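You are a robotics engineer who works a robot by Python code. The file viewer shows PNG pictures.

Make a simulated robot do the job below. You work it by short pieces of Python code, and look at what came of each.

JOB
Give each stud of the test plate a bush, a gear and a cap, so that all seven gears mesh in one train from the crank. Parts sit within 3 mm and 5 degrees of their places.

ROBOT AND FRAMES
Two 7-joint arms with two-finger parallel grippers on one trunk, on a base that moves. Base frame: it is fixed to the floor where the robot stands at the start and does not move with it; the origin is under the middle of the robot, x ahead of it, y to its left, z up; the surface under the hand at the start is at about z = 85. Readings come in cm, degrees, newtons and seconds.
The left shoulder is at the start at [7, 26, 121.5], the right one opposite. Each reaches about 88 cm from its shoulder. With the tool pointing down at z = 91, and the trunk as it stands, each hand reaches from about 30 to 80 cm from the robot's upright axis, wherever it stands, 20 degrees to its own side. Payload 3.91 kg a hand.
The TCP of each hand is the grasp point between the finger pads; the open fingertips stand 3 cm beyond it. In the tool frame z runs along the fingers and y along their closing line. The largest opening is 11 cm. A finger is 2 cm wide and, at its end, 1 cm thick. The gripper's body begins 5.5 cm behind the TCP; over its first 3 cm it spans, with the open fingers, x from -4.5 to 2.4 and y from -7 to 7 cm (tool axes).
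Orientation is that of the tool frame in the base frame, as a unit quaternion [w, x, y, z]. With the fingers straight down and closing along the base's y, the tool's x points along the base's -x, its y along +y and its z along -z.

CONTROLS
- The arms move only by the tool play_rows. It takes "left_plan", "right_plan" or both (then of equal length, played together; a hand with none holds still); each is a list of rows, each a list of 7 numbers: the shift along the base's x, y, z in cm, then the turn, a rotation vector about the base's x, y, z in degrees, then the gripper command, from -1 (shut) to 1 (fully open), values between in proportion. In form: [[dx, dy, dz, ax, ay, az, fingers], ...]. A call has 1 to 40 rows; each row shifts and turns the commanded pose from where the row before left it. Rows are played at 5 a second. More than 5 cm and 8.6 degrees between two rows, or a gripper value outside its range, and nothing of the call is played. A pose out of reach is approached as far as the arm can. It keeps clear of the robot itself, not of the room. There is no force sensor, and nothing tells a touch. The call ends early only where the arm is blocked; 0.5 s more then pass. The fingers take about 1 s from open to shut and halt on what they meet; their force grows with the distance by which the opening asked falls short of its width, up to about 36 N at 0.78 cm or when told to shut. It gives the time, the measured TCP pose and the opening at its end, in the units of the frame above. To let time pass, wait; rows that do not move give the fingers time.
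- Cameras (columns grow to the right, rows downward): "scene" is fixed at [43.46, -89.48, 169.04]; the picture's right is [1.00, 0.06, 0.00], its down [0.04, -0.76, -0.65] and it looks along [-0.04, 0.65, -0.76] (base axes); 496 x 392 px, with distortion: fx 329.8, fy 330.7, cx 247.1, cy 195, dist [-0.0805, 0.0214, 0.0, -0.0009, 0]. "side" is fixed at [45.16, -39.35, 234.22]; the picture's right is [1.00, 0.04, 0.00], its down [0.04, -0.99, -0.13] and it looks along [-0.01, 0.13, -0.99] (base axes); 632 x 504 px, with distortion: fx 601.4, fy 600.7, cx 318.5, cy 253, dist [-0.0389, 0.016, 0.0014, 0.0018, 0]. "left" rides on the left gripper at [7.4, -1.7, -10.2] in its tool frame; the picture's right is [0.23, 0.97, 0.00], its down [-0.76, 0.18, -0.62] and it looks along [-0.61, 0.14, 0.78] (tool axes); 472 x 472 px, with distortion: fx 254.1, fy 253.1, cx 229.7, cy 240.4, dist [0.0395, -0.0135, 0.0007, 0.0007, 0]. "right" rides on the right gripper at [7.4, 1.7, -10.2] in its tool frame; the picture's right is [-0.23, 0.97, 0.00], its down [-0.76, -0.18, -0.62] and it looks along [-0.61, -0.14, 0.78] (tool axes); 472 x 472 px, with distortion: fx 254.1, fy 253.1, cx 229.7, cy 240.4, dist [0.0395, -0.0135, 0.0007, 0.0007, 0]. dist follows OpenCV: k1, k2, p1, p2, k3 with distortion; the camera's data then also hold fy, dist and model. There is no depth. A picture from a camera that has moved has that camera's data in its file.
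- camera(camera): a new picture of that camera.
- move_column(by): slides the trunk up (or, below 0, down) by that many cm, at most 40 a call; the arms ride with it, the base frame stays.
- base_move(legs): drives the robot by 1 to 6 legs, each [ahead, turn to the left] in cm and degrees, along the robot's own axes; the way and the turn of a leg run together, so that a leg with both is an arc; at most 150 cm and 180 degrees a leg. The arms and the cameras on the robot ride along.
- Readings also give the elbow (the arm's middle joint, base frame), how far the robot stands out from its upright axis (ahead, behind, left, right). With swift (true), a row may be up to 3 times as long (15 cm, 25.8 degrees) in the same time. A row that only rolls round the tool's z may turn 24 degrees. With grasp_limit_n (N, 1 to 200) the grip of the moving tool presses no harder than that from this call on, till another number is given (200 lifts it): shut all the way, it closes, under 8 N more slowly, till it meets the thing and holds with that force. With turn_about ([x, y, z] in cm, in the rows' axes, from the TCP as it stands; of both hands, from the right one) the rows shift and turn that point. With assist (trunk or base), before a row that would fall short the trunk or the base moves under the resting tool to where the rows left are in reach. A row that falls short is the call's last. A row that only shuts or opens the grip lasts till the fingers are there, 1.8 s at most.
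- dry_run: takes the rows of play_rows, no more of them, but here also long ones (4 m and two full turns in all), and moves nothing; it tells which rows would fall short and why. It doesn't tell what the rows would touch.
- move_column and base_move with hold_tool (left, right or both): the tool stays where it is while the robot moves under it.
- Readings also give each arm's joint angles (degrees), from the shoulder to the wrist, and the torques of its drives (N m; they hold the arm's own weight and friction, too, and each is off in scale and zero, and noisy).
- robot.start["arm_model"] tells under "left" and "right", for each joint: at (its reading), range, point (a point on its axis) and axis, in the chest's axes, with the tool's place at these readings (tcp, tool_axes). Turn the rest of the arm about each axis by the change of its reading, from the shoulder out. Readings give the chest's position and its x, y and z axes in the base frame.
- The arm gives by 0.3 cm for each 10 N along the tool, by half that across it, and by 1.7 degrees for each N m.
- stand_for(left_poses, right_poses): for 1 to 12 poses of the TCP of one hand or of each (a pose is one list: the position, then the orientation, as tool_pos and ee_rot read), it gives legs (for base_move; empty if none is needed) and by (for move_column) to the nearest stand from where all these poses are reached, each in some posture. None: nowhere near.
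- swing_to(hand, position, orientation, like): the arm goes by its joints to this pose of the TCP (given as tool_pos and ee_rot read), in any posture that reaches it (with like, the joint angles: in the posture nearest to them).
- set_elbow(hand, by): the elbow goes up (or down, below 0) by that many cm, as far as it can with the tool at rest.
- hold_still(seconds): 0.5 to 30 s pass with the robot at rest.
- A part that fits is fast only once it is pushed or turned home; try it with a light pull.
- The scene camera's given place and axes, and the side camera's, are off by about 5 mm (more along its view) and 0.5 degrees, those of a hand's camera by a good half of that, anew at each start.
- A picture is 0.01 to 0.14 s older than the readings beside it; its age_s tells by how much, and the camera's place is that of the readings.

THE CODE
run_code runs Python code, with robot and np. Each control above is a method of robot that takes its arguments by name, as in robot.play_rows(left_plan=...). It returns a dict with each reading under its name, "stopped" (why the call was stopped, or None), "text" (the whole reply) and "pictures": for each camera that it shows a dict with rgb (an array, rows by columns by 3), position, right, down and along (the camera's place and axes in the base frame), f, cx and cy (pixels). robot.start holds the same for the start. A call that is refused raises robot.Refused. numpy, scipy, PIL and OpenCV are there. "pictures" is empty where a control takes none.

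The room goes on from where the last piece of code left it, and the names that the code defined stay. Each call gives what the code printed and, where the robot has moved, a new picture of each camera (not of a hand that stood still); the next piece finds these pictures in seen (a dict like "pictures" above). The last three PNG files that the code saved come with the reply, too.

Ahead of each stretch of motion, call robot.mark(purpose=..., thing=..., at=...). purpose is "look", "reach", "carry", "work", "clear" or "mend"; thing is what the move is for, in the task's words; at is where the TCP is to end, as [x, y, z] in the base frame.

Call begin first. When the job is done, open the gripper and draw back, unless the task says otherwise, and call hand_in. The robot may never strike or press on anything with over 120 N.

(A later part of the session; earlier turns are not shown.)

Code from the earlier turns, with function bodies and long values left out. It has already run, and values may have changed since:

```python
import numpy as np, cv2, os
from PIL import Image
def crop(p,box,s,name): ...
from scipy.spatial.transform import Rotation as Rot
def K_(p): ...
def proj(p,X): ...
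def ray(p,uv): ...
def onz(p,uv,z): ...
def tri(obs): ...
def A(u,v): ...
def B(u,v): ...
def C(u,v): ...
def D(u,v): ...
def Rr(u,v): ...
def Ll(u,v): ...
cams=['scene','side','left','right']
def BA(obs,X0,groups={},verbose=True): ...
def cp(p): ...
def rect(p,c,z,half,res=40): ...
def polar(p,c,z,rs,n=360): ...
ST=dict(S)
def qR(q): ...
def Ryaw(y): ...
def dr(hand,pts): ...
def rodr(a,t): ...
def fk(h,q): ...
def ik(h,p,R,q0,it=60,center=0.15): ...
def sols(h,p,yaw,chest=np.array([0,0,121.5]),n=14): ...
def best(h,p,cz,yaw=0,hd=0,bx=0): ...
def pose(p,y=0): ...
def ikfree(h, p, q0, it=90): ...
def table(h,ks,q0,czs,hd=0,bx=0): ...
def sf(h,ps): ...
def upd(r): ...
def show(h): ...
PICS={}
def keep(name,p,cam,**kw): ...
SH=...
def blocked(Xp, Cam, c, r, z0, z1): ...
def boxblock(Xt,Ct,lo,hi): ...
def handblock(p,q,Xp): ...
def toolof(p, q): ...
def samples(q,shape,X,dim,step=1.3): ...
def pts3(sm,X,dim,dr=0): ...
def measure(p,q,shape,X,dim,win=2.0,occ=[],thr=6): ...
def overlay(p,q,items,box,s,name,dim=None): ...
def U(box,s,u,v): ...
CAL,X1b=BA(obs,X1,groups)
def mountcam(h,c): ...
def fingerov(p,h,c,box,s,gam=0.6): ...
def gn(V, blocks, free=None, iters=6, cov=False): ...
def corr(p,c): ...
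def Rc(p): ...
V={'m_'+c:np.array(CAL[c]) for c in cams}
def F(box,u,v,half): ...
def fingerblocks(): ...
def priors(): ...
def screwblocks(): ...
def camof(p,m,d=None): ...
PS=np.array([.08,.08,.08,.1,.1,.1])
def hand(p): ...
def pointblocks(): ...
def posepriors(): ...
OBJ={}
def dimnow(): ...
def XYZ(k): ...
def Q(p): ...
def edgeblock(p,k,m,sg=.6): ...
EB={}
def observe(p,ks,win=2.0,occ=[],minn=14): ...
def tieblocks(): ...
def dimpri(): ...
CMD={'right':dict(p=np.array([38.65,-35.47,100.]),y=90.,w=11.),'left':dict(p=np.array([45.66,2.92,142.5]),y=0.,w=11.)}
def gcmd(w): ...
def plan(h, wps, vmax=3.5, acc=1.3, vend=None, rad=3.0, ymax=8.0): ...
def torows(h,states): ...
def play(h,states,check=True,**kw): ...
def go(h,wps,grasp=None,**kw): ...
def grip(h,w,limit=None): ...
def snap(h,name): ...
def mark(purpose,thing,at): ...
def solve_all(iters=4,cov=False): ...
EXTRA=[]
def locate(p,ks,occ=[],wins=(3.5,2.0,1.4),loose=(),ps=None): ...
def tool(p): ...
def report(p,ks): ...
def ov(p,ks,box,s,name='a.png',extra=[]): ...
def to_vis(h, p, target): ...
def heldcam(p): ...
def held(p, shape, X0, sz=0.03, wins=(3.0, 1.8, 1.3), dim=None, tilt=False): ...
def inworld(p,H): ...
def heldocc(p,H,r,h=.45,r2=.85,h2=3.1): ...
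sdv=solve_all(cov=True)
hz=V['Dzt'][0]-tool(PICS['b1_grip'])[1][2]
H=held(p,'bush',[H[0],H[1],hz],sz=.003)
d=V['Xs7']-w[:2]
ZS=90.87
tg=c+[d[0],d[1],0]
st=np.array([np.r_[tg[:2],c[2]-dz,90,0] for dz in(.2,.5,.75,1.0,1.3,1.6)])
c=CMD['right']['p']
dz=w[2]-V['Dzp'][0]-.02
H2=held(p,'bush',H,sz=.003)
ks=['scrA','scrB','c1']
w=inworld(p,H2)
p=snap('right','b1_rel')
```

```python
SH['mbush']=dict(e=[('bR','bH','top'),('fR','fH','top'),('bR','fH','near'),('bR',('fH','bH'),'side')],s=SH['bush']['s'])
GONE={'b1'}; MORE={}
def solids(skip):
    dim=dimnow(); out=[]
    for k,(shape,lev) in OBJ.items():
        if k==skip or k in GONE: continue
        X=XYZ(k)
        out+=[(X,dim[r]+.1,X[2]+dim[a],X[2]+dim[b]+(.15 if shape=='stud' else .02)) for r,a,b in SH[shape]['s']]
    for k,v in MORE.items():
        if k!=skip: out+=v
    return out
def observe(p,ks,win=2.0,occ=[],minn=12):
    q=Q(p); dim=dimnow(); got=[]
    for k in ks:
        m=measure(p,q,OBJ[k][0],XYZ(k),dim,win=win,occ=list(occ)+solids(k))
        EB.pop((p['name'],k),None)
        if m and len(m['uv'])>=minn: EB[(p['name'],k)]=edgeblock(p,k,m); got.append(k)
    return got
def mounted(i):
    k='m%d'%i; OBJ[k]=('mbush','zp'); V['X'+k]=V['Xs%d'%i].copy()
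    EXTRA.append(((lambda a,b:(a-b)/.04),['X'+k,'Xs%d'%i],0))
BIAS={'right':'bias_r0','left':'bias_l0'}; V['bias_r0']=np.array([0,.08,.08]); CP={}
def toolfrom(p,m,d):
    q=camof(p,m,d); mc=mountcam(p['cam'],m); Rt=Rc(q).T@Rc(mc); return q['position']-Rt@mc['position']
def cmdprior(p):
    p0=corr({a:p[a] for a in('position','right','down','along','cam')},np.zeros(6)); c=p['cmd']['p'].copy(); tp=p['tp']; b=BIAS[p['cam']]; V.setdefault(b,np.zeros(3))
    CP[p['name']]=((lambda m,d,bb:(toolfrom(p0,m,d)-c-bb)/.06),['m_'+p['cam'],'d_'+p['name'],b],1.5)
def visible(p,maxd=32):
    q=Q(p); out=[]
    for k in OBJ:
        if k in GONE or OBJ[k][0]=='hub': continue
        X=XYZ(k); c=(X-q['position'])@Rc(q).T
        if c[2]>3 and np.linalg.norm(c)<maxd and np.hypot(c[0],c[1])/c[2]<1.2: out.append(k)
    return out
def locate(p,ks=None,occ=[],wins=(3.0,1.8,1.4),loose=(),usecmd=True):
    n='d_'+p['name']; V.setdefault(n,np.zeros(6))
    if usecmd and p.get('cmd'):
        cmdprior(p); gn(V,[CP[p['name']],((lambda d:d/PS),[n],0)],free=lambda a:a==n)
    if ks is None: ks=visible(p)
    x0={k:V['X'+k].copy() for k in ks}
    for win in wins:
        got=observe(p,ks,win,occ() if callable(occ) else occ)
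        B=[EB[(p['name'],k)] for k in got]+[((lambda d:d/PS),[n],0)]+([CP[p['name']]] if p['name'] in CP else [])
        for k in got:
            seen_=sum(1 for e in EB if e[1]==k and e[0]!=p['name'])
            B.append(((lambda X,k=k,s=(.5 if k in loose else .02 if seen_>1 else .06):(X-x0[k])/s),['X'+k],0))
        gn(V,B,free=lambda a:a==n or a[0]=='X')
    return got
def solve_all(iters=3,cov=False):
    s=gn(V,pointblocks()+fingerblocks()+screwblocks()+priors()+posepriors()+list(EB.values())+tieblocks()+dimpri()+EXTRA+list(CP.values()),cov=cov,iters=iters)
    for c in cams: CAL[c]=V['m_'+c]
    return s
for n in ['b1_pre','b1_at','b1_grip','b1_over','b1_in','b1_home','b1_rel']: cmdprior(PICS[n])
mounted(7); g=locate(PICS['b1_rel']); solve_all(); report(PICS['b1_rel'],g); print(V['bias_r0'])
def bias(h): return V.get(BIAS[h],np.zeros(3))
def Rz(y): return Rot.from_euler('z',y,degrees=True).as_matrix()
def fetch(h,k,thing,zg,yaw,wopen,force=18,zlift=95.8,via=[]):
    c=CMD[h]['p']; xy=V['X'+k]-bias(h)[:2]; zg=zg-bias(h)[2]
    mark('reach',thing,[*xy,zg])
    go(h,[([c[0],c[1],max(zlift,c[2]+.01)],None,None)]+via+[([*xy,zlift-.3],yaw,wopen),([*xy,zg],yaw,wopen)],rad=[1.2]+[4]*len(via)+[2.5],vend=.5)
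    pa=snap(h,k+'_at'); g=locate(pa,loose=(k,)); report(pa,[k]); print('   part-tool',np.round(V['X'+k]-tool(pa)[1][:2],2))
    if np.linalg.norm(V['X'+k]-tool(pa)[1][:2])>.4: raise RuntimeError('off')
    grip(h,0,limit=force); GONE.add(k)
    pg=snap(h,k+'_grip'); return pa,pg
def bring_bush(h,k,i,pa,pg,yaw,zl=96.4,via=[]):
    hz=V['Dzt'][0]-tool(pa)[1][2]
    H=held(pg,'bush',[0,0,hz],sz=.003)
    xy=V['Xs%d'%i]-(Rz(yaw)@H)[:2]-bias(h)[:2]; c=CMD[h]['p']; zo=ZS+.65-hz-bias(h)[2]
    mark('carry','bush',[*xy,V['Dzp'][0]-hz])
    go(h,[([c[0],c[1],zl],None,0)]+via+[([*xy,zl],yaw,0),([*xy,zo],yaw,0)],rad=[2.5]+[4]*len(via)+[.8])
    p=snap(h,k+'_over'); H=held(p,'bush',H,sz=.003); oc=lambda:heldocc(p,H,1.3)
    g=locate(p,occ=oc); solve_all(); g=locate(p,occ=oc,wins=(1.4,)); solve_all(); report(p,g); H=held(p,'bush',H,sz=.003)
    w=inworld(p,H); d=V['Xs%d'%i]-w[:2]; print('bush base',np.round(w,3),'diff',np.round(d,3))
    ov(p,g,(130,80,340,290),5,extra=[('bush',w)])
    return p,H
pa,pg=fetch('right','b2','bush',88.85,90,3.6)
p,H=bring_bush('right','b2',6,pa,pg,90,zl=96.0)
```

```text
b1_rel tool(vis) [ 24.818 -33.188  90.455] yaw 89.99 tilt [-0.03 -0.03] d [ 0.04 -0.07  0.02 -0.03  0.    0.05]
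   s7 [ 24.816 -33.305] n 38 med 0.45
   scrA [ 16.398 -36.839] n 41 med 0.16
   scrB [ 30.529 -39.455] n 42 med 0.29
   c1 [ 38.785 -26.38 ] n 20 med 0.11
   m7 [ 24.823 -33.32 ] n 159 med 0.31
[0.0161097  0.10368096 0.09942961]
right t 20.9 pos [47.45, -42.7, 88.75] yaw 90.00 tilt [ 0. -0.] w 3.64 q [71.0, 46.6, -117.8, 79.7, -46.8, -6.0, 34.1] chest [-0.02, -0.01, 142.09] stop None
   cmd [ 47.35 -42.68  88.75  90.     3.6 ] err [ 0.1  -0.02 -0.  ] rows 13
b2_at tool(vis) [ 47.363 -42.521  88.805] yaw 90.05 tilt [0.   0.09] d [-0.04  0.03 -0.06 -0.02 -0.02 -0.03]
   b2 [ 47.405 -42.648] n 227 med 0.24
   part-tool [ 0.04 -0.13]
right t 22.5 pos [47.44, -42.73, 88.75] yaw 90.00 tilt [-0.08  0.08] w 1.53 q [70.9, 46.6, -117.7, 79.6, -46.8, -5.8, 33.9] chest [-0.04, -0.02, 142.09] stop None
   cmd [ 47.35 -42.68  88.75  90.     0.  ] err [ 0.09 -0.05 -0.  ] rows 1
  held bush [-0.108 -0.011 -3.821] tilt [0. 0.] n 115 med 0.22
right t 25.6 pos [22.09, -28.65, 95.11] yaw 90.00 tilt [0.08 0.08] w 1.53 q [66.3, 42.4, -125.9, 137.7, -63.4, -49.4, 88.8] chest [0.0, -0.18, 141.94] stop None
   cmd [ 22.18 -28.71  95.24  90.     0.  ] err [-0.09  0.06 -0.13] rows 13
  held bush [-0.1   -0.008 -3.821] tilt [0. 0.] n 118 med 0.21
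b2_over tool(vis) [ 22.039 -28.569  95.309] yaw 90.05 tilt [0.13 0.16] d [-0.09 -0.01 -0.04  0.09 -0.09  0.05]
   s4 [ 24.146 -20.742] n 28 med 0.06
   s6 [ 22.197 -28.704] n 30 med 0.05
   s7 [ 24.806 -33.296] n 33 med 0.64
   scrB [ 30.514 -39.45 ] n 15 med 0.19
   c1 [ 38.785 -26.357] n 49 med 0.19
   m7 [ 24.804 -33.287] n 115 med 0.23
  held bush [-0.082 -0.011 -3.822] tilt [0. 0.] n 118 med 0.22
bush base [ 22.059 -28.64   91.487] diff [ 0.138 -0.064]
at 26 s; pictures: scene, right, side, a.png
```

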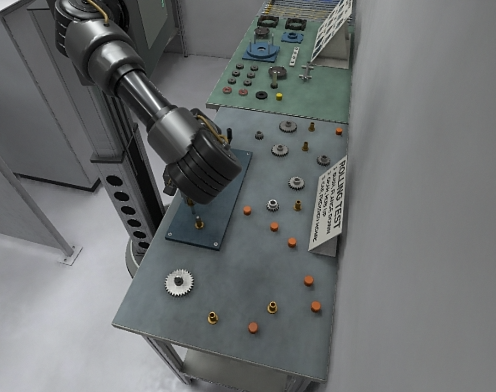

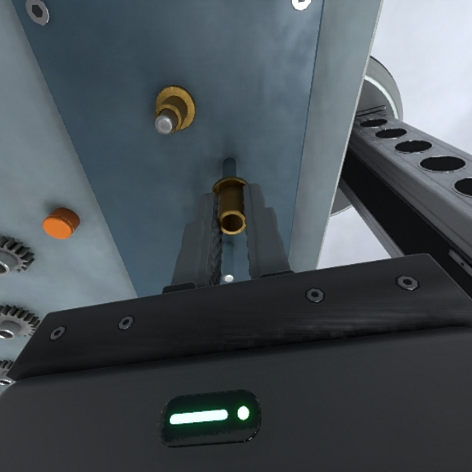

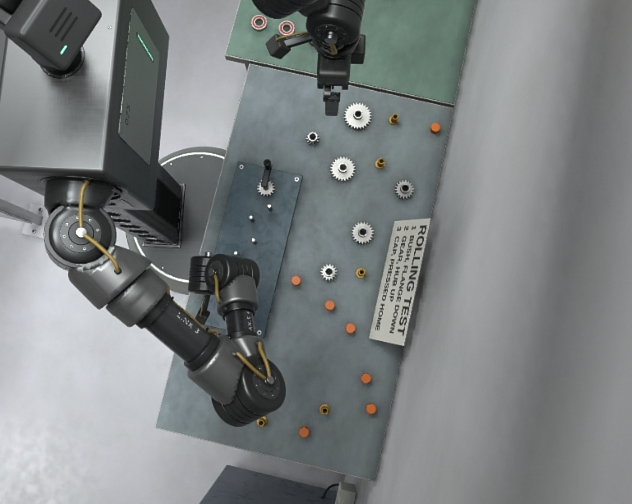

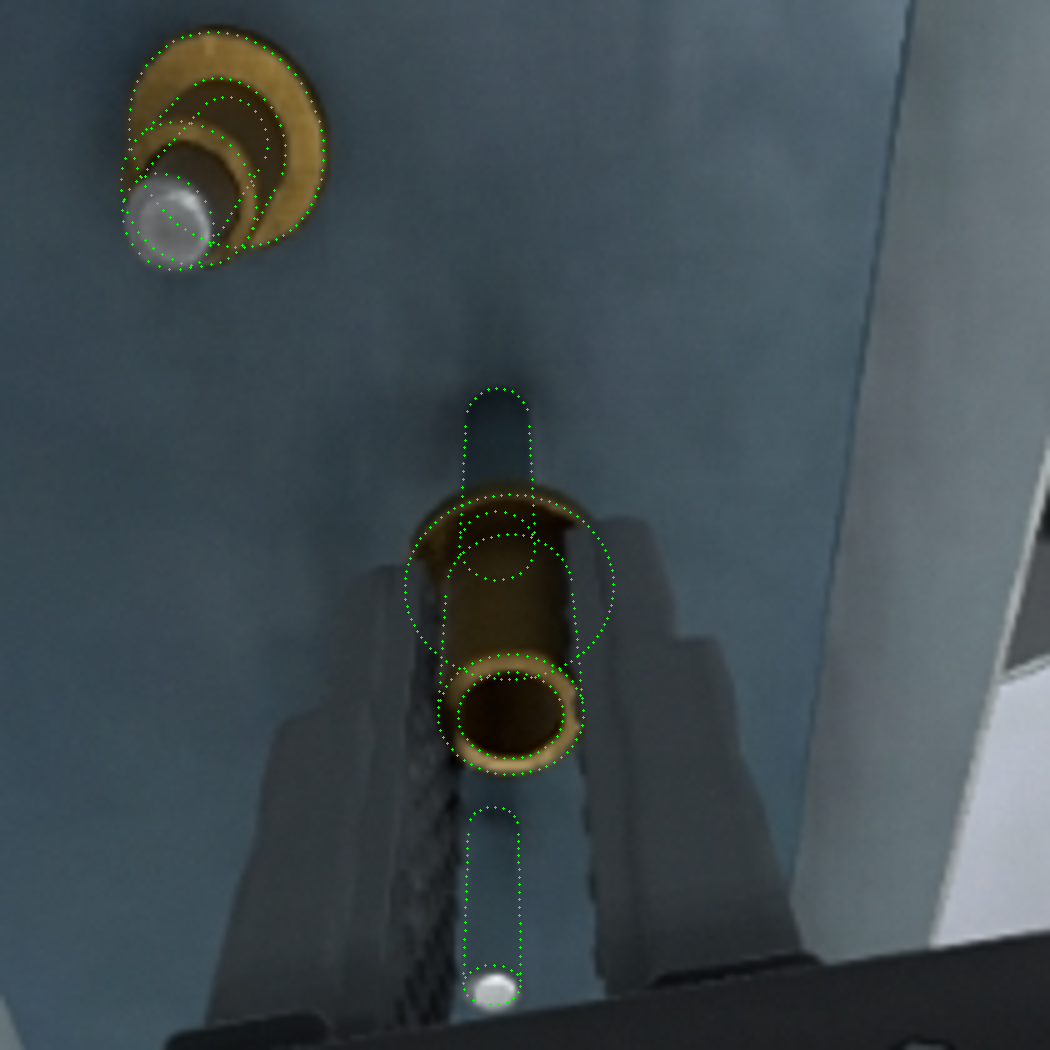

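```python
def seat_bush(h,k,i,p,H):
    w=inworld(p,H); d=V['Xs%d'%i]-w[:2]; c=CMD[h]['p']; y=CMD[h]['y']; tot=w[2]-(ZS-.75); z0=tool(p)[1][2]
    play(h,np.array([np.r_[c[:2]+d,c[2]-tot*f,y,0] for f in(.12,.3,.48,.66,.83,1)]))
    p=snap(h,k+'_in'); H2=held(p,'bush',H,sz=.003); g=locate(p,occ=lambda:heldocc(p,H,1.3),usecmd=False); report(p,[])
    w=inworld(p,H2); d=V['Xs%d'%i]-w[:2]; lag=tool(p)[1][2]-(z0-tot); print('  in: base',np.round(w,3),'diff',np.round(d,3),'lag %.2f'%lag,'shift',np.round(H2-H,3))
    if lag>.25 or np.linalg.norm(H2-H)>.1: ov(p,g,(150,110,320,290),5,extra=[('bush',w)]); raise RuntimeError('not entered?')
    c=CMD[h]['p']; dz=w[2]-V['Dzp'][0]-.02
    go(h,[(c+[d[0]*.5,d[1]*.5,-dz],y,0)],vmax=1.2,acc=.5,vend=.3)
    mark('clear','bush',CMD[h]['p']+[0,0,5]); grip(h,3.0); mounted(i)
    p=snap(h,k+'_rel'); g=locate(p); solve_all(); report(p,g)
    ov(p,g,(150,110,320,290),5,'c.png')
seat_bush('right','b2',6,p,H)
```

```text
right t 27.2 pos [22.16, -28.66, 93.92] yaw 90.00 tilt [-0.08  0.08] w 1.53 q [64.0, 43.7, -124.6, 134.8, -60.8, -49.4, 83.6] chest [-0.05, 0.01, 141.98] stop None
   cmd [ 22.32 -28.77  93.88  90.     0.  ] err [-0.16  0.11  0.04] rows 6
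  held bush [-0.078 -0.009 -3.822] tilt [-0. -0.] n 121 med 0.22
b2_in tool(vis) [ 22.191 -28.638  94.032] yaw 90.04 tilt [0.03 0.06] d [ 0.03 -0.03 -0.1   0.02 -0.03 -0.  ]
  in: base [ 22.202 -28.712  90.209] diff [-0.009  0.006] lag 0.09 shift [ 0.004  0.003 -0.   ]
right t 28.6 pos [22.08, -28.82, 90.38] yaw 90.00 tilt [-0.08  0.08] w 1.53 q [58.1, 45.3, -122.2, 127.7, -53.4, -49.8, 71.9] chest [-0.1, 0.0, 142.01] stop None
   cmd [ 22.31 -28.77  90.19  90.     0.  ] err [-0.23 -0.05  0.19] rows 5
right t 29.3 pos [22.38, -28.77, 90.1] yaw 90.00 tilt [-0.08  0.08] w 3.02 q [58.1, 45.3, -122.2, 127.5, -53.3, -49.8, 71.7] chest [-0.02, 0.04, 141.97] stop None
   cmd [ 22.31 -28.77  90.19  90.     3.  ] err [ 0.07 -0.   -0.09] rows 1
b2_rel tool(vis) [ 22.348 -28.679  90.291] yaw 90.08 tilt [-0.01  0.11] d [-0.06  0.07  0.11 -0.    0.03  0.06]
   s6 [ 22.198 -28.711] n 36 med 0.46
   s7 [ 24.805 -33.29 ] n 45 med 0.40
   c1 [ 38.783 -26.356] n 55 med 0.19
   m7 [ 24.798 -33.296] n 167 med 0.34
   m6 [ 22.219 -28.701] n 166 med 0.30
at 29 s; pictures: scene, right, side, c.png
```

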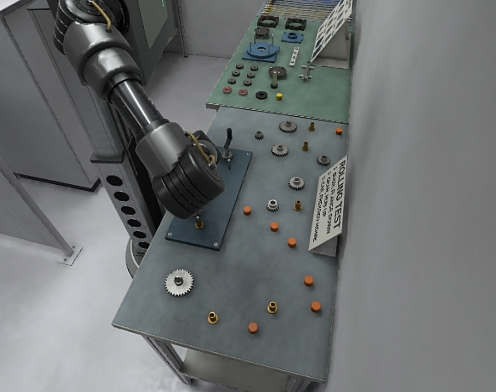

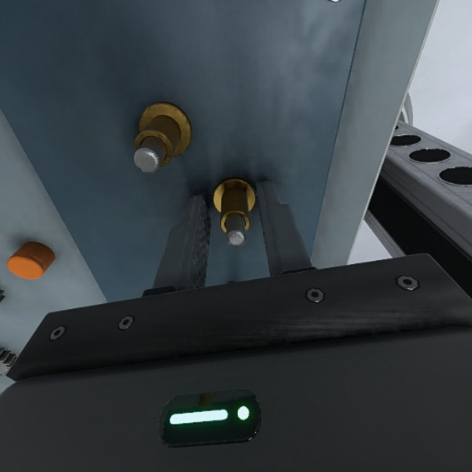

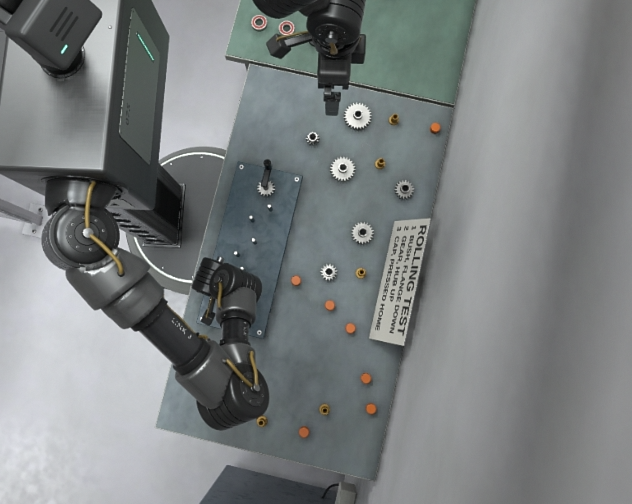

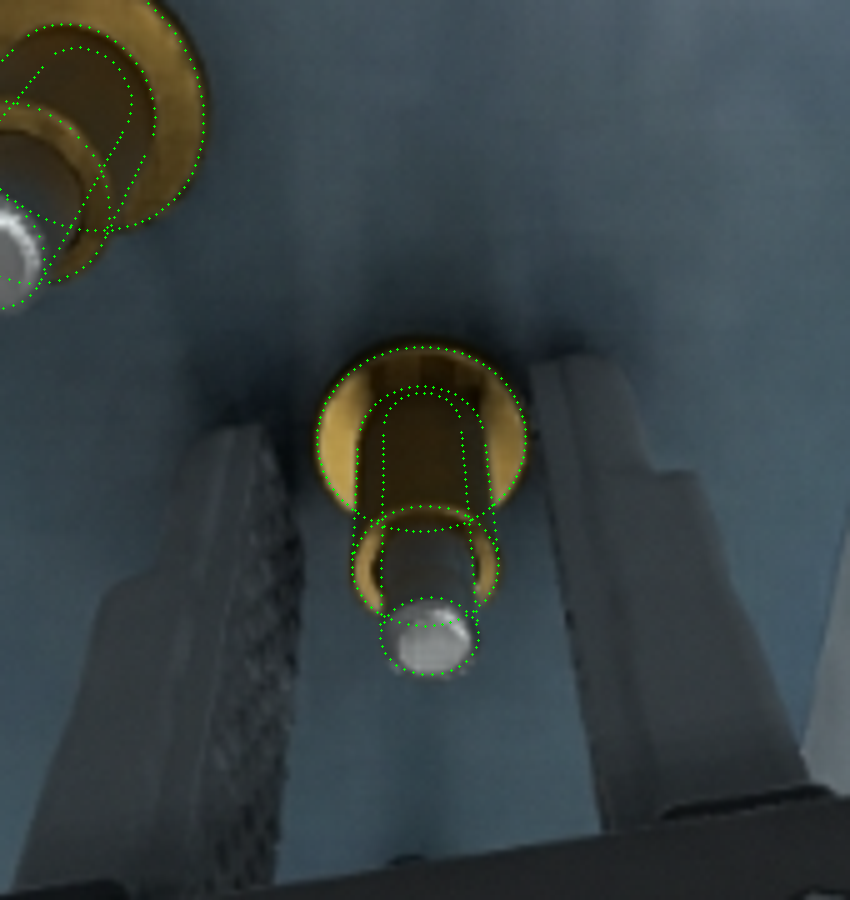

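```python
pa,pg=fetch('right','b3','bush',88.85,90,3.6)
p,H=bring_bush('right','b3',5,pa,pg,90,zl=96.0)
print('off',np.round(tool(p)[1]-p['cmd']['p'],3),'bias',np.round(bias('right'),3))
upd(robot.hold_still(seconds=.6))
p=snap('right','b3_over2'); g=locate(p,occ=lambda:heldocc(p,H,1.3)); report(p,g); print('off',np.round(tool(p)[1]-p['cmd']['p'],3)); print(np.round(V['Xs5']-inworld(p,H)[:2],3))
```

```text
right t 33.2 pos [47.01, -57.16, 88.71] yaw 90.16 tilt [-0.    0.16] w 3.54 q [68.3, 52.9, -117.8, 59.9, -43.9, 9.1, 14.1] chest [-0.0, -0.12, 141.93] stop None
   cmd [ 47.06 -57.15  88.77  90.     3.6 ] err [-0.05 -0.01 -0.06] rows 17
b3_at tool(vis) [ 47.041 -56.988  88.735] yaw 90.21 tilt [-0.03  0.16] d [-0.02 -0.05  0.06  0.05  0.05  0.05]
   b3 [ 47.179 -57.188] n 229 med 0.21
   part-tool [ 0.14 -0.2 ]
right t 34.7 pos [46.96, -57.17, 88.76] yaw 90.16 tilt [0.08 0.24] w 1.53 q [68.3, 53.0, -117.7, 60.0, -43.8, 9.1, 14.0] chest [-0.01, -0.1, 141.93] stop None
   cmd [ 47.06 -57.15  88.77  90.     0.  ] err [-0.1  -0.02 -0.01] rows 1
  held bush [-0.207  0.005 -3.768] tilt [-0.  0.] n 119 med 0.16
right t 38.4 pos [25.77, -24.44, 95.12] yaw 90.16 tilt [-0.    0.16] w 1.53 q [68.4, 34.1, -121.7, 133.5, -68.1, -42.8, 95.9] chest [-0.01, -0.02, 141.85] stop None
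   cmd [ 25.89 -24.36  95.21  90.     0.  ] err [-0.12 -0.08 -0.09] rows 16
  held bush [-2.100e-01  1.000e-03 -3.768e+00] tilt [ 0. -0.] n 120 med 0.13
b3_over tool(vis) [ 25.844 -24.327  95.271] yaw 90.13 tilt [0.05 0.12] d [-0.09  0.07  0.06  0.09 -0.04  0.13]
   s3 [ 28.181 -17.41 ] n 24 med 0.04
   s5 [ 25.867 -24.438] n 27 med 0.08
   s6 [ 22.187 -28.718] n 28 med 0.68
   c1 [ 38.779 -26.347] n 56 med 0.09
   m7 [ 24.789 -33.292] n 68 med 0.11
   m6 [ 22.215 -28.661] n 120 med 0.27
  held bush [-0.199  0.    -3.769] tilt [ 0. -0.] n 120 med 0.14
bush base [ 25.848 -24.519  91.502] diff [0.019 0.08 ]
off [-0.048  0.029  0.064] bias [-0.021  0.11   0.075]
b3_over2 tool(vis) [ 25.852 -24.316  95.298] yaw 90.17 tilt [0.03 0.15] d [-0.1   0.07  0.06  0.08 -0.02  0.11]
   s3 [ 28.172 -17.414] n 21 med 0.02
   s5 [ 25.863 -24.432] n 27 med 0.08
   s6 [ 22.18 -28.74] n 26 med 0.47
   c1 [ 38.783 -26.337] n 56 med 0.10
   m7 [ 24.788 -33.291] n 76 med 0.19
   m6 [ 22.219 -28.656] n 120 med 0.29
off [-0.041  0.04   0.09 ]
[0.008 0.074]
at 39 s; pictures: scene, right, side, a.png
```

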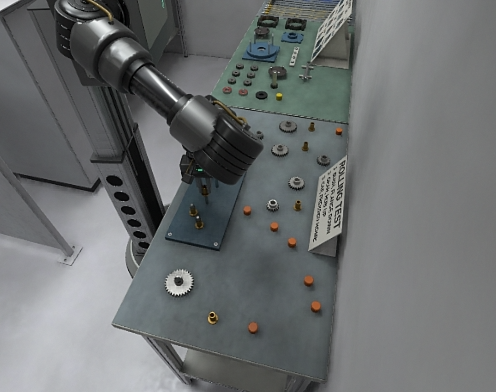

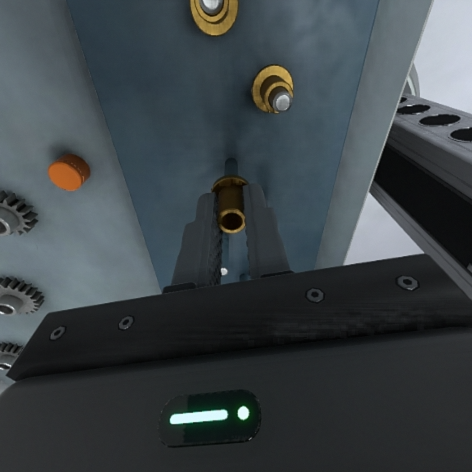

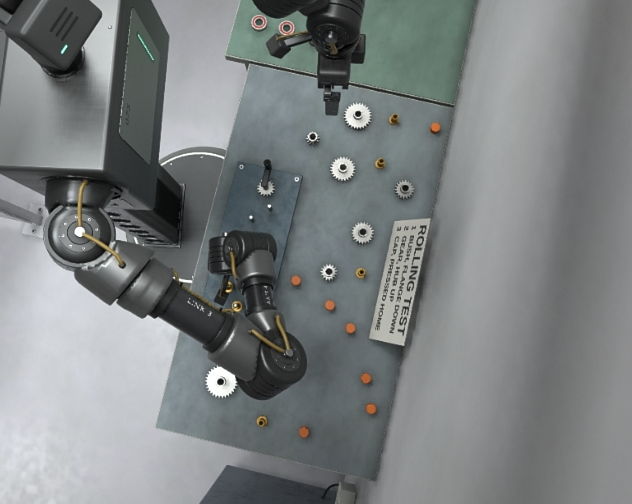

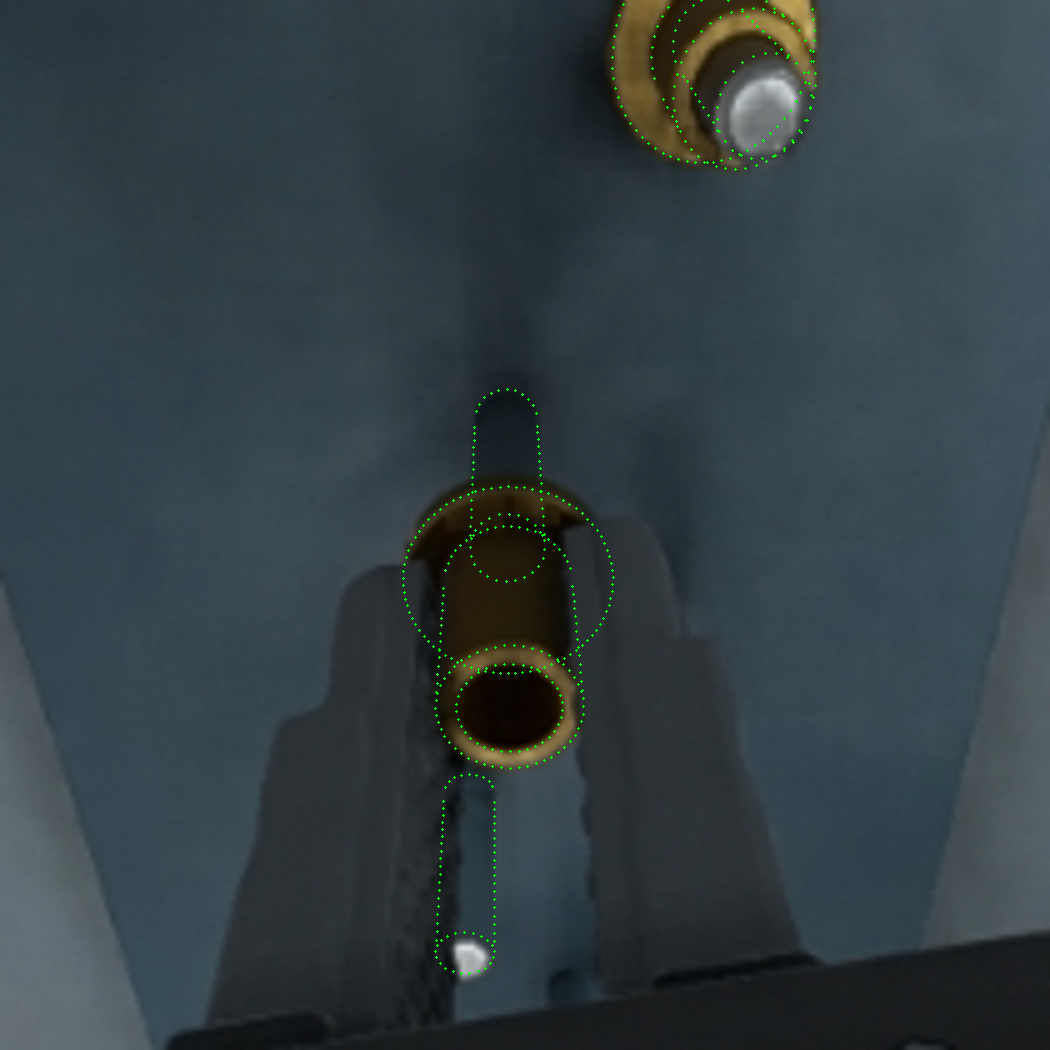

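```python
seat_bush('right','b3',5,p,H)
pa,pg=fetch('right','b4','bush',88.9,90,3.6)
p,H=bring_bush('right','b4',3,pa,pg,90,zl=96.4)
```

```text
right t 40.5 pos [25.89, -24.34, 93.67] yaw 90.16 tilt [ 0. -0.] w 1.53 q [66.2, 34.5, -121.2, 130.8, -66.3, -43.6, 92.3] chest [-0.01, -0.02, 141.85] stop None
   cmd [ 25.9  -24.28  93.8   90.     0.  ] err [-0.01 -0.06 -0.13] rows 6
  held bush [-1.990e-01  1.000e-03 -3.769e+00] tilt [ 0. -0.] n 119 med 0.13
b3_in tool(vis) [ 25.859 -24.262  93.891] yaw 90.22 tilt [-0.1   0.04] d [-0.04  0.09  0.07  0.08  0.02  0.11]
  in: base [ 25.852 -24.459  90.122] diff [0.008 0.038] lag 0.00 shift [ 0.     0.001 -0.   ]
right t 41.9 pos [25.82, -24.5, 90.26] yaw 90.16 tilt [0.16 0.16] w 1.53 q [61.1, 35.9, -120.0, 124.3, -60.7, -45.2, 82.5] chest [-0.06, 0.03, 141.87] stop None
   cmd [ 25.9  -24.26  90.18  90.     0.  ] err [-0.08 -0.24  0.08] rows 5
right t 42.5 pos [25.79, -24.54, 90.13] yaw 90.16 tilt [0.08 0.24] w 3.0 q [60.8, 36.0, -120.0, 124.1, -60.3, -45.4, 82.0] chest [-0.01, -0.0, 141.83] stop None
   cmd [ 25.9  -24.26  90.18  90.     3.  ] err [-0.11 -0.28 -0.05] rows 1
b3_rel tool(vis) [ 25.717 -24.313  90.206] yaw 90.20 tilt [0.1  0.04] d [-0.04  0.09  0.05  0.13 -0.02 -0.01]
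   s4 [ 24.124 -20.735] n 27 med 0.13
   s5 [ 25.841 -24.459] n 41 med 0.69
   s6 [ 22.167 -28.769] n 34 med 0.58
   c1 [ 38.751 -26.361] n 51 med 0.21
   m7 [ 24.768 -33.323] n 88 med 0.16
   m6 [ 22.186 -28.694] n 163 med 0.38
   m5 [ 25.842 -24.41 ] n 162 med 0.24
right t 46.2 pos [32.32, -60.92, 88.86] yaw 90.08 tilt [-0.16  0.16] w 3.5 q [63.4, 72.8, -118.7, 82.9, -35.4, -1.7, 11.3] chest [0.13, -0.05, 142.13] stop None
   cmd [ 32.26 -60.75  88.83  90.     3.6 ] err [ 0.06 -0.17  0.03] rows 16
b4_at tool(vis) [ 32.198 -60.742  88.928] yaw 89.97 tilt [-0.08  0.08] d [-0.02  0.02  0.08  0.02  0.01  0.03]
   b4 [ 32.184 -60.669] n 222 med 0.30
   part-tool [-0.01  0.07]
right t 47.6 pos [32.33, -60.92, 88.83] yaw 90.08 tilt [-0.16  0.16] w 1.5 q [63.3, 72.8, -118.7, 82.8, -35.5, -1.6, 11.3] chest [0.14, -0.02, 142.13] stop None
   cmd [ 32.26 -60.75  88.83  90.     0.  ] err [ 0.07 -0.17  0.  ] rows 1
  held bush [ 0.071 -0.021 -3.954] tilt [0. 0.] n 108 med 0.29
right t 51.7 pos [28.02, -17.77, 95.28] yaw 90.00 tilt [-0.08  0.08] w 1.5 q [71.9, 19.9, -122.3, 128.6, -69.1, -36.9, 106.7] chest [0.07, -0.14, 141.88] stop None
   cmd [ 28.17 -17.57  95.4   90.     0.  ] err [-0.15 -0.2  -0.12] rows 17
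  held bush [ 0.104 -0.02  -3.954] tilt [-0.  0.] n 109 med 0.20
b4_over tool(vis) [ 28.038 -17.575  95.41 ] yaw 90.04 tilt [-0.05  0.03] d [-0.01  0.07 -0.02  0.07  0.03  0.02]
   s3 [ 28.162 -17.398] n 24 med 0.30
   s4 [ 24.122 -20.742] n 29 med 0.45
   s5 [ 25.832 -24.478] n 21 med 0.57
   c1 [ 38.748 -26.37 ] n 31 med 0.53
   m5 [ 25.836 -24.429] n 77 med 0.35
  held bush [ 0.1   -0.02  -3.955] tilt [-0.  0.] n 108 med 0.21
bush base [ 28.054 -17.474  91.455] diff [0.108 0.076]
at 52 s; pictures: scene, right, side, c.png, a.png
```

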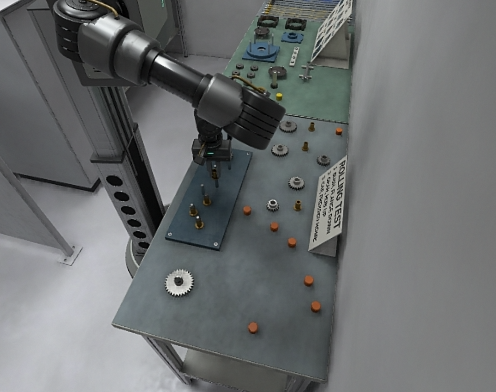

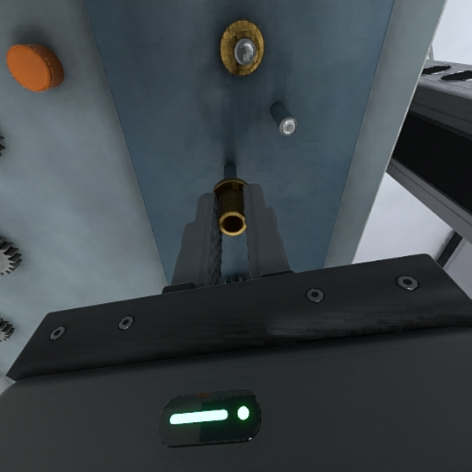

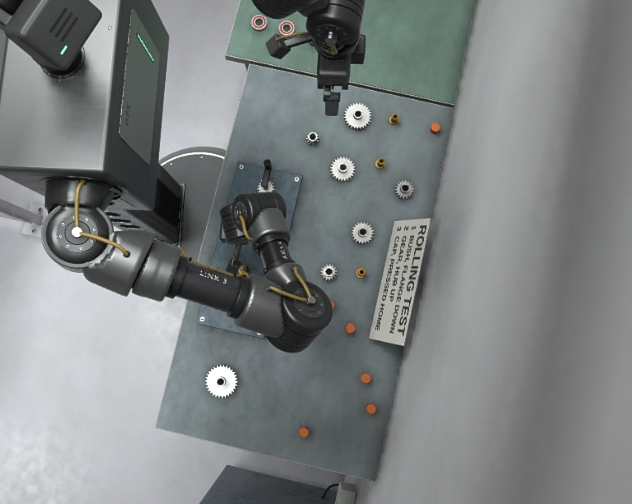

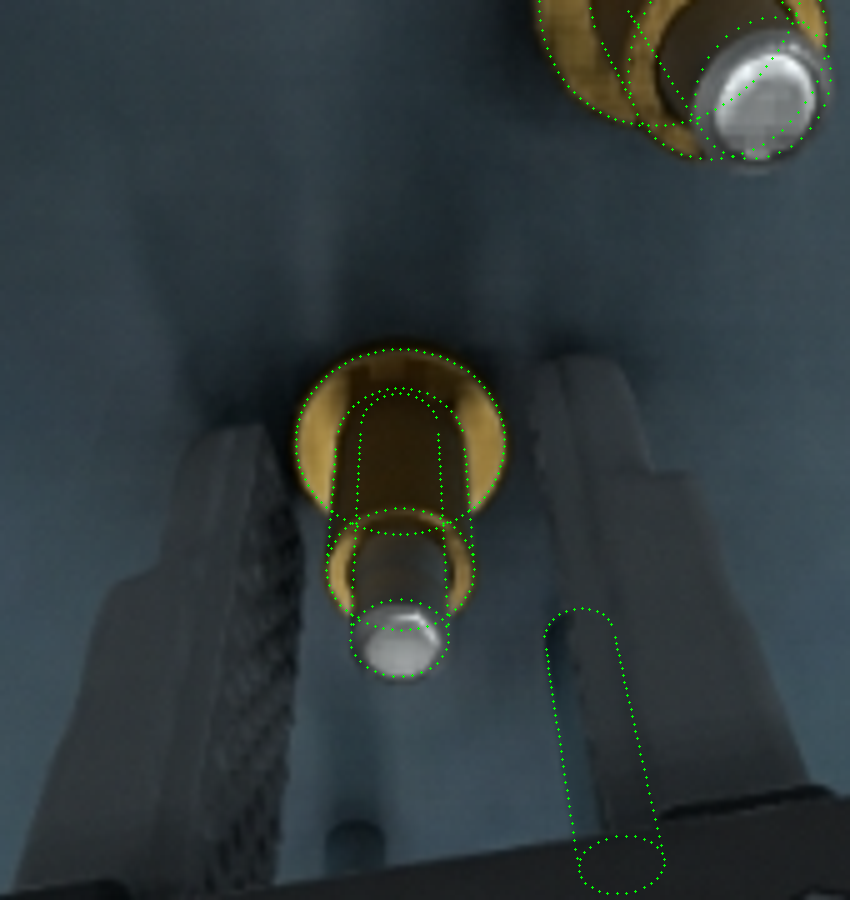

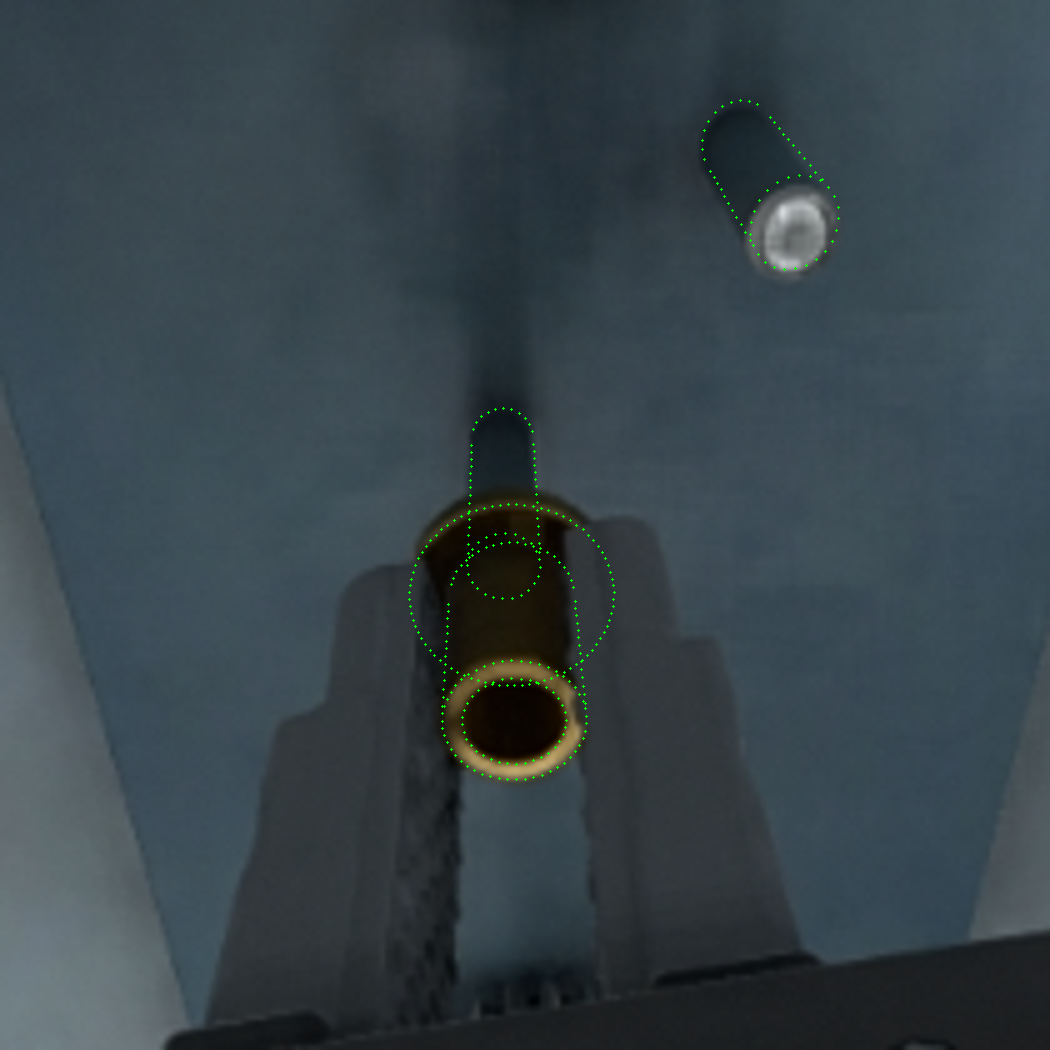

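```python
tl=[]
for n,k in [('b1_rel','s7'),('b2_rel','s6'),('b2_rel','s7'),('b3_rel','s6'),('b4_over','s4'),('b4_over','s5'),('b3_over','s6'),('b2_over','s7')]:
    pp=PICS[n]; u=proj(Q(pp),XYZ(k)+[0,0,4.2])[0].astype(int)
    tl.append(overlay(pp,Q(pp),[('stud',XYZ(k))],(u[0]-22,u[1]-22,u[0]+22,u[1]+22),8,None,dimnow()))
Image.fromarray(np.vstack([np.hstack(tl[:4]),np.hstack(tl[4:])])).save('a.png')
print({k:round(v,3) for k,v in dimnow().items()},np.round(V['m_right'],2))
ov(p,visible(p),(0,10,330,150),4,'b.png')
```

```text
{'zt': 84.964, 'zp': 86.501, 'zero': 0.0, 'bR': 0.777, 'bH': 3.048, 'bI': 0.558, 'fR': 1.266, 'fH': 0.367, 'cR': 1.182, 'cRt': 1.181, 'cH': 1.718, 'cH2': 1.302, 'sR': 0.478, 'sH': 4.3, 'sH2': 4.263, 'wR': 0.555, 'wH': 0.08, 'hR': 1.15, 'hI': 0.8, 'hH': 2.472, 'gH': 1.0} [-0.18  0.03 -0.15  0.22  0.21 -0.01]
at 52 s; pictures: a.png, b.png
```

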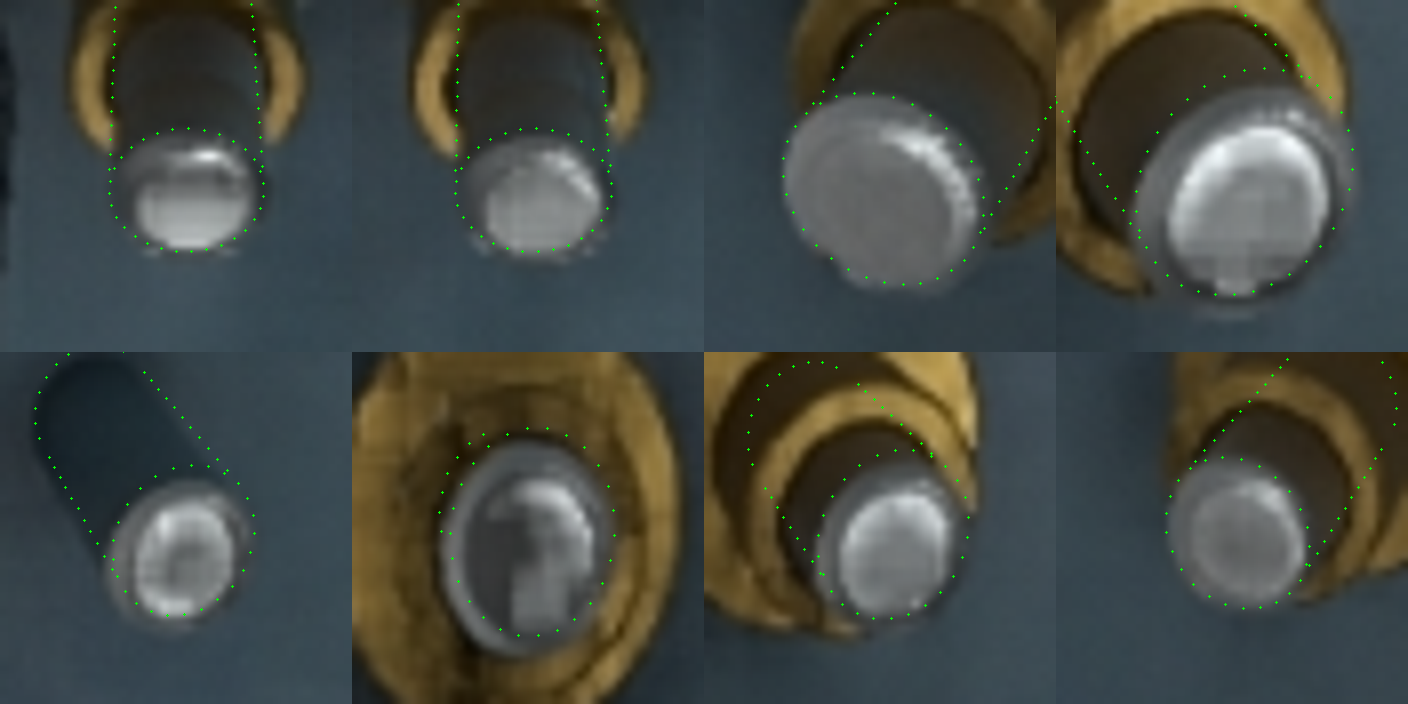

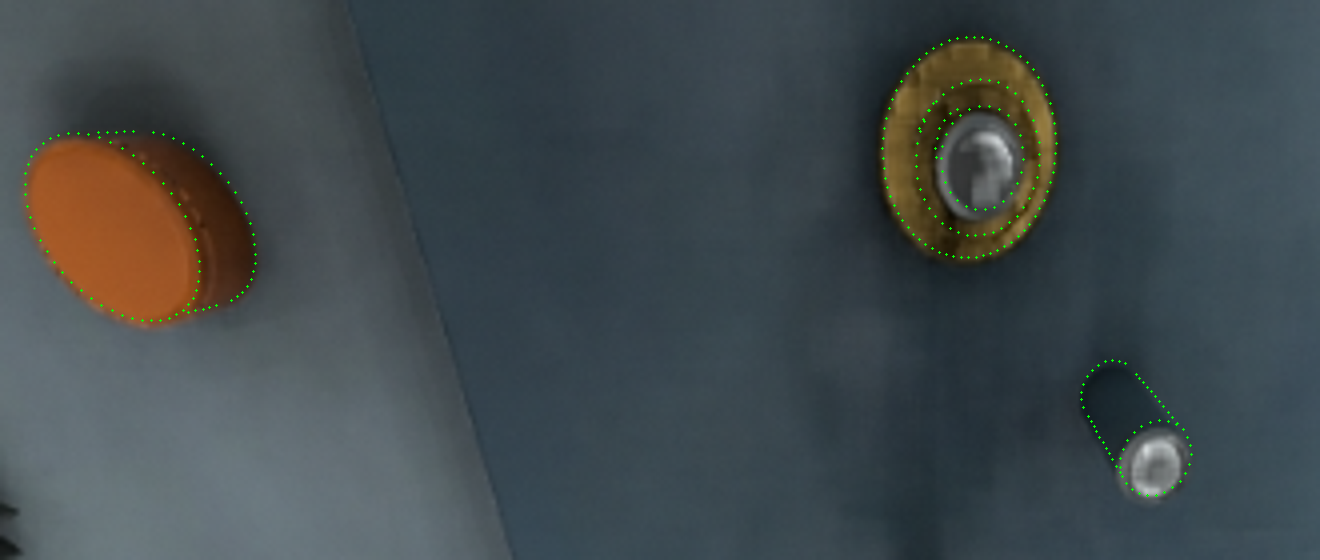

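```python
def gradimg(p):
    if 'gx' not in p:
        im=cv2.GaussianBlur(p['rgb'].astype(np.float32),(0,0),.6); p['gx']=cv2.Sobel(im,cv2.CV_32F,1,0)/8; p['gy']=cv2.Sobel(im,cv2.CV_32F,0,1)/8
    return p['gx'],p['gy']
def modelpts(p,q,ks,occ):
    dim=dimnow(); PP=[];NN=[]
    for k in ks:
        shape=OBJ[k][0]; X=XYZ(k); sm=samples(q,shape,X,dim)
        if not sm: continue
        Pp=pts3(sm,X,dim); uv=proj(q,Pp); th=np.array([s[4] for s in sm]); side=np.array([s[1]!=s[2] for s in sm])
        tg=np.where(side[:,None],[0,0,1.],np.c_[-np.sin(th),np.cos(th),0*th]); t=proj(q,Pp+.01*tg)-uv; t/=np.linalg.norm(t,axis=1,keepdims=True)
        ok=(uv>6).all(1)&(uv<465).all(1)&~handblock(p,q,Pp)
        for rk,a,b in SH[shape]['s']: ok&=np.array([s[0]==rk for s in sm])|~blocked(Pp+[0,0,.02],q['position'],X,dim[rk]+.08,X[2]+dim[a],X[2]+dim[b])
        for c,r,z0,z1 in list(occ)+solids(k): ok&=~blocked(Pp,q['position'],np.array(c),r,z0,z1)
        PP.append(Pp[ok]); NN.append(np.c_[-t[:,1],t[:,0]][ok])
    return np.vstack(PP),np.vstack(NN)
def coarse(p,ks,occ,R=.3,step=.04,zs=(-.12,-.06,0,.06,.12)):
    n='d_'+p['name']; q=Q(p); Pp,N=modelpts(p,q,ks,occ); gx,gy=gradimg(p)
    if len(Pp)<30: return
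    uv=proj(q,Pp); J=np.stack([(proj(q,Pp-.1*e)-uv)/.1 for e in np.eye(3)],-1)
    g=np.arange(-R,R+1e-6,step); T=np.array([(a,b,c) for a in g for b in g for c in zs])
    U_=(uv[None]+np.einsum('nij,tj->tni',J,T)).astype(np.float32)
    G=cv2.remap(gx,U_[...,0],U_[...,1],cv2.INTER_LINEAR)*N[None,:,:1]+cv2.remap(gy,U_[...,0],U_[...,1],cv2.INTER_LINEAR)*N[None,:,1:]
    sc_=np.sqrt(np.linalg.norm(G,axis=2)).mean(1); b=T[sc_.argmax()]
    V[n]=V[n]+np.r_[Rc(q)@b,0,0,0]; return b
PS=np.array([.12,.12,.12,.12,.12,.12])
def locate(p,ks=None,occ=[],wins=(1.6,1.3),loose=(),usecmd=True,R=.3):
    n='d_'+p['name']; new=n not in V; V.setdefault(n,np.zeros(6))
    if usecmd and p.get('cmd') and p['name'] not in CP:
        cmdprior(p)
        if new: gn(V,[CP[p['name']],((lambda d:d/PS),[n],0)],free=lambda a:a==n)
    if ks is None: ks=visible(p)
    oc=lambda:(occ() if callable(occ) else occ)
    if R:
        kk=[k for k in ks if k not in loose]
        if kk: coarse(p,kk,oc(),R=R)
    for k in loose:
        d0=V[n].copy(); q0_=Q(p)['position']; b=coarse(p,[k],oc(),R=.4,zs=(0,)); V[n]=d0
        if b is not None: V['X'+k]=V['X'+k]-b[:2]
    x0={k:V['X'+k].copy() for k in ks}
    for win in wins:
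        got=observe(p,ks,win,oc())
        B=[EB[(p['name'],k)] for k in got]+[((lambda d:d/PS),[n],0)]+([CP[p['name']]] if p['name'] in CP else [])
        for k in got:
            seen_=sum(1 for e in EB if e[1]==k and e[0]!=p['name'])
            B.append(((lambda X,k=k,s=(.5 if k in loose else .02 if seen_>1 else .06):(X-x0[k])/s),['X'+k],0))
        gn(V,B,free=lambda a:a==n or a[0]=='X')
    p['ks']=ks; p['occ']=oc()+[]; p['gone']=set(GONE); p['objs']=set(OBJ)
    return got
def cmdprior(p):
    p0=corr({a:p[a] for a in('position','right','down','along','cam')},np.zeros(6)); c=p['cmd']['p'].copy(); b=BIAS[p['cam']]; V.setdefault(b,np.zeros(3))
    CP[p['name']]=((lambda m,d,bb:(toolfrom(p0,m,d)-c-bb)/.09),['m_'+p['cam'],'d_'+p['name'],b],1.5)
for n in list(CP): cmdprior(PICS[n])
g=locate(p,occ=lambda:heldocc(p,H,1.3)); solve_all(); g=locate(p,occ=lambda:heldocc(p,H,1.3),R=0); solve_all(); report(p,g)
H=held(p,'bush',H,sz=.003); w=inworld(p,H); print(w,V['Xs3']-w[:2])
ov(p,g,(0,10,330,250),4,'b.png',extra=[('bush',w)])
```

```text
b4_over tool(vis) [ 27.996 -17.618  95.396] yaw 89.98 tilt [0.03 0.01] d [ 0.04  0.02 -0.04  0.06 -0.07  0.02]
   s3 [ 28.157 -17.407] n 26 med 0.13
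   s4 [ 24.131 -20.698] n 62 med 0.17
   s5 [ 25.844 -24.453] n 26 med 0.24
   c1 [ 38.754 -26.362] n 59 med 0.11
   m5 [ 25.834 -24.423] n 130 med 0.25
  held bush [ 0.091 -0.018 -3.955] tilt [-0.  0.] n 108 med 0.20
[ 28.01577969 -17.52599489  91.4403179 ] [0.1407914 0.1190989]
at 52 s; pictures: b.png
```

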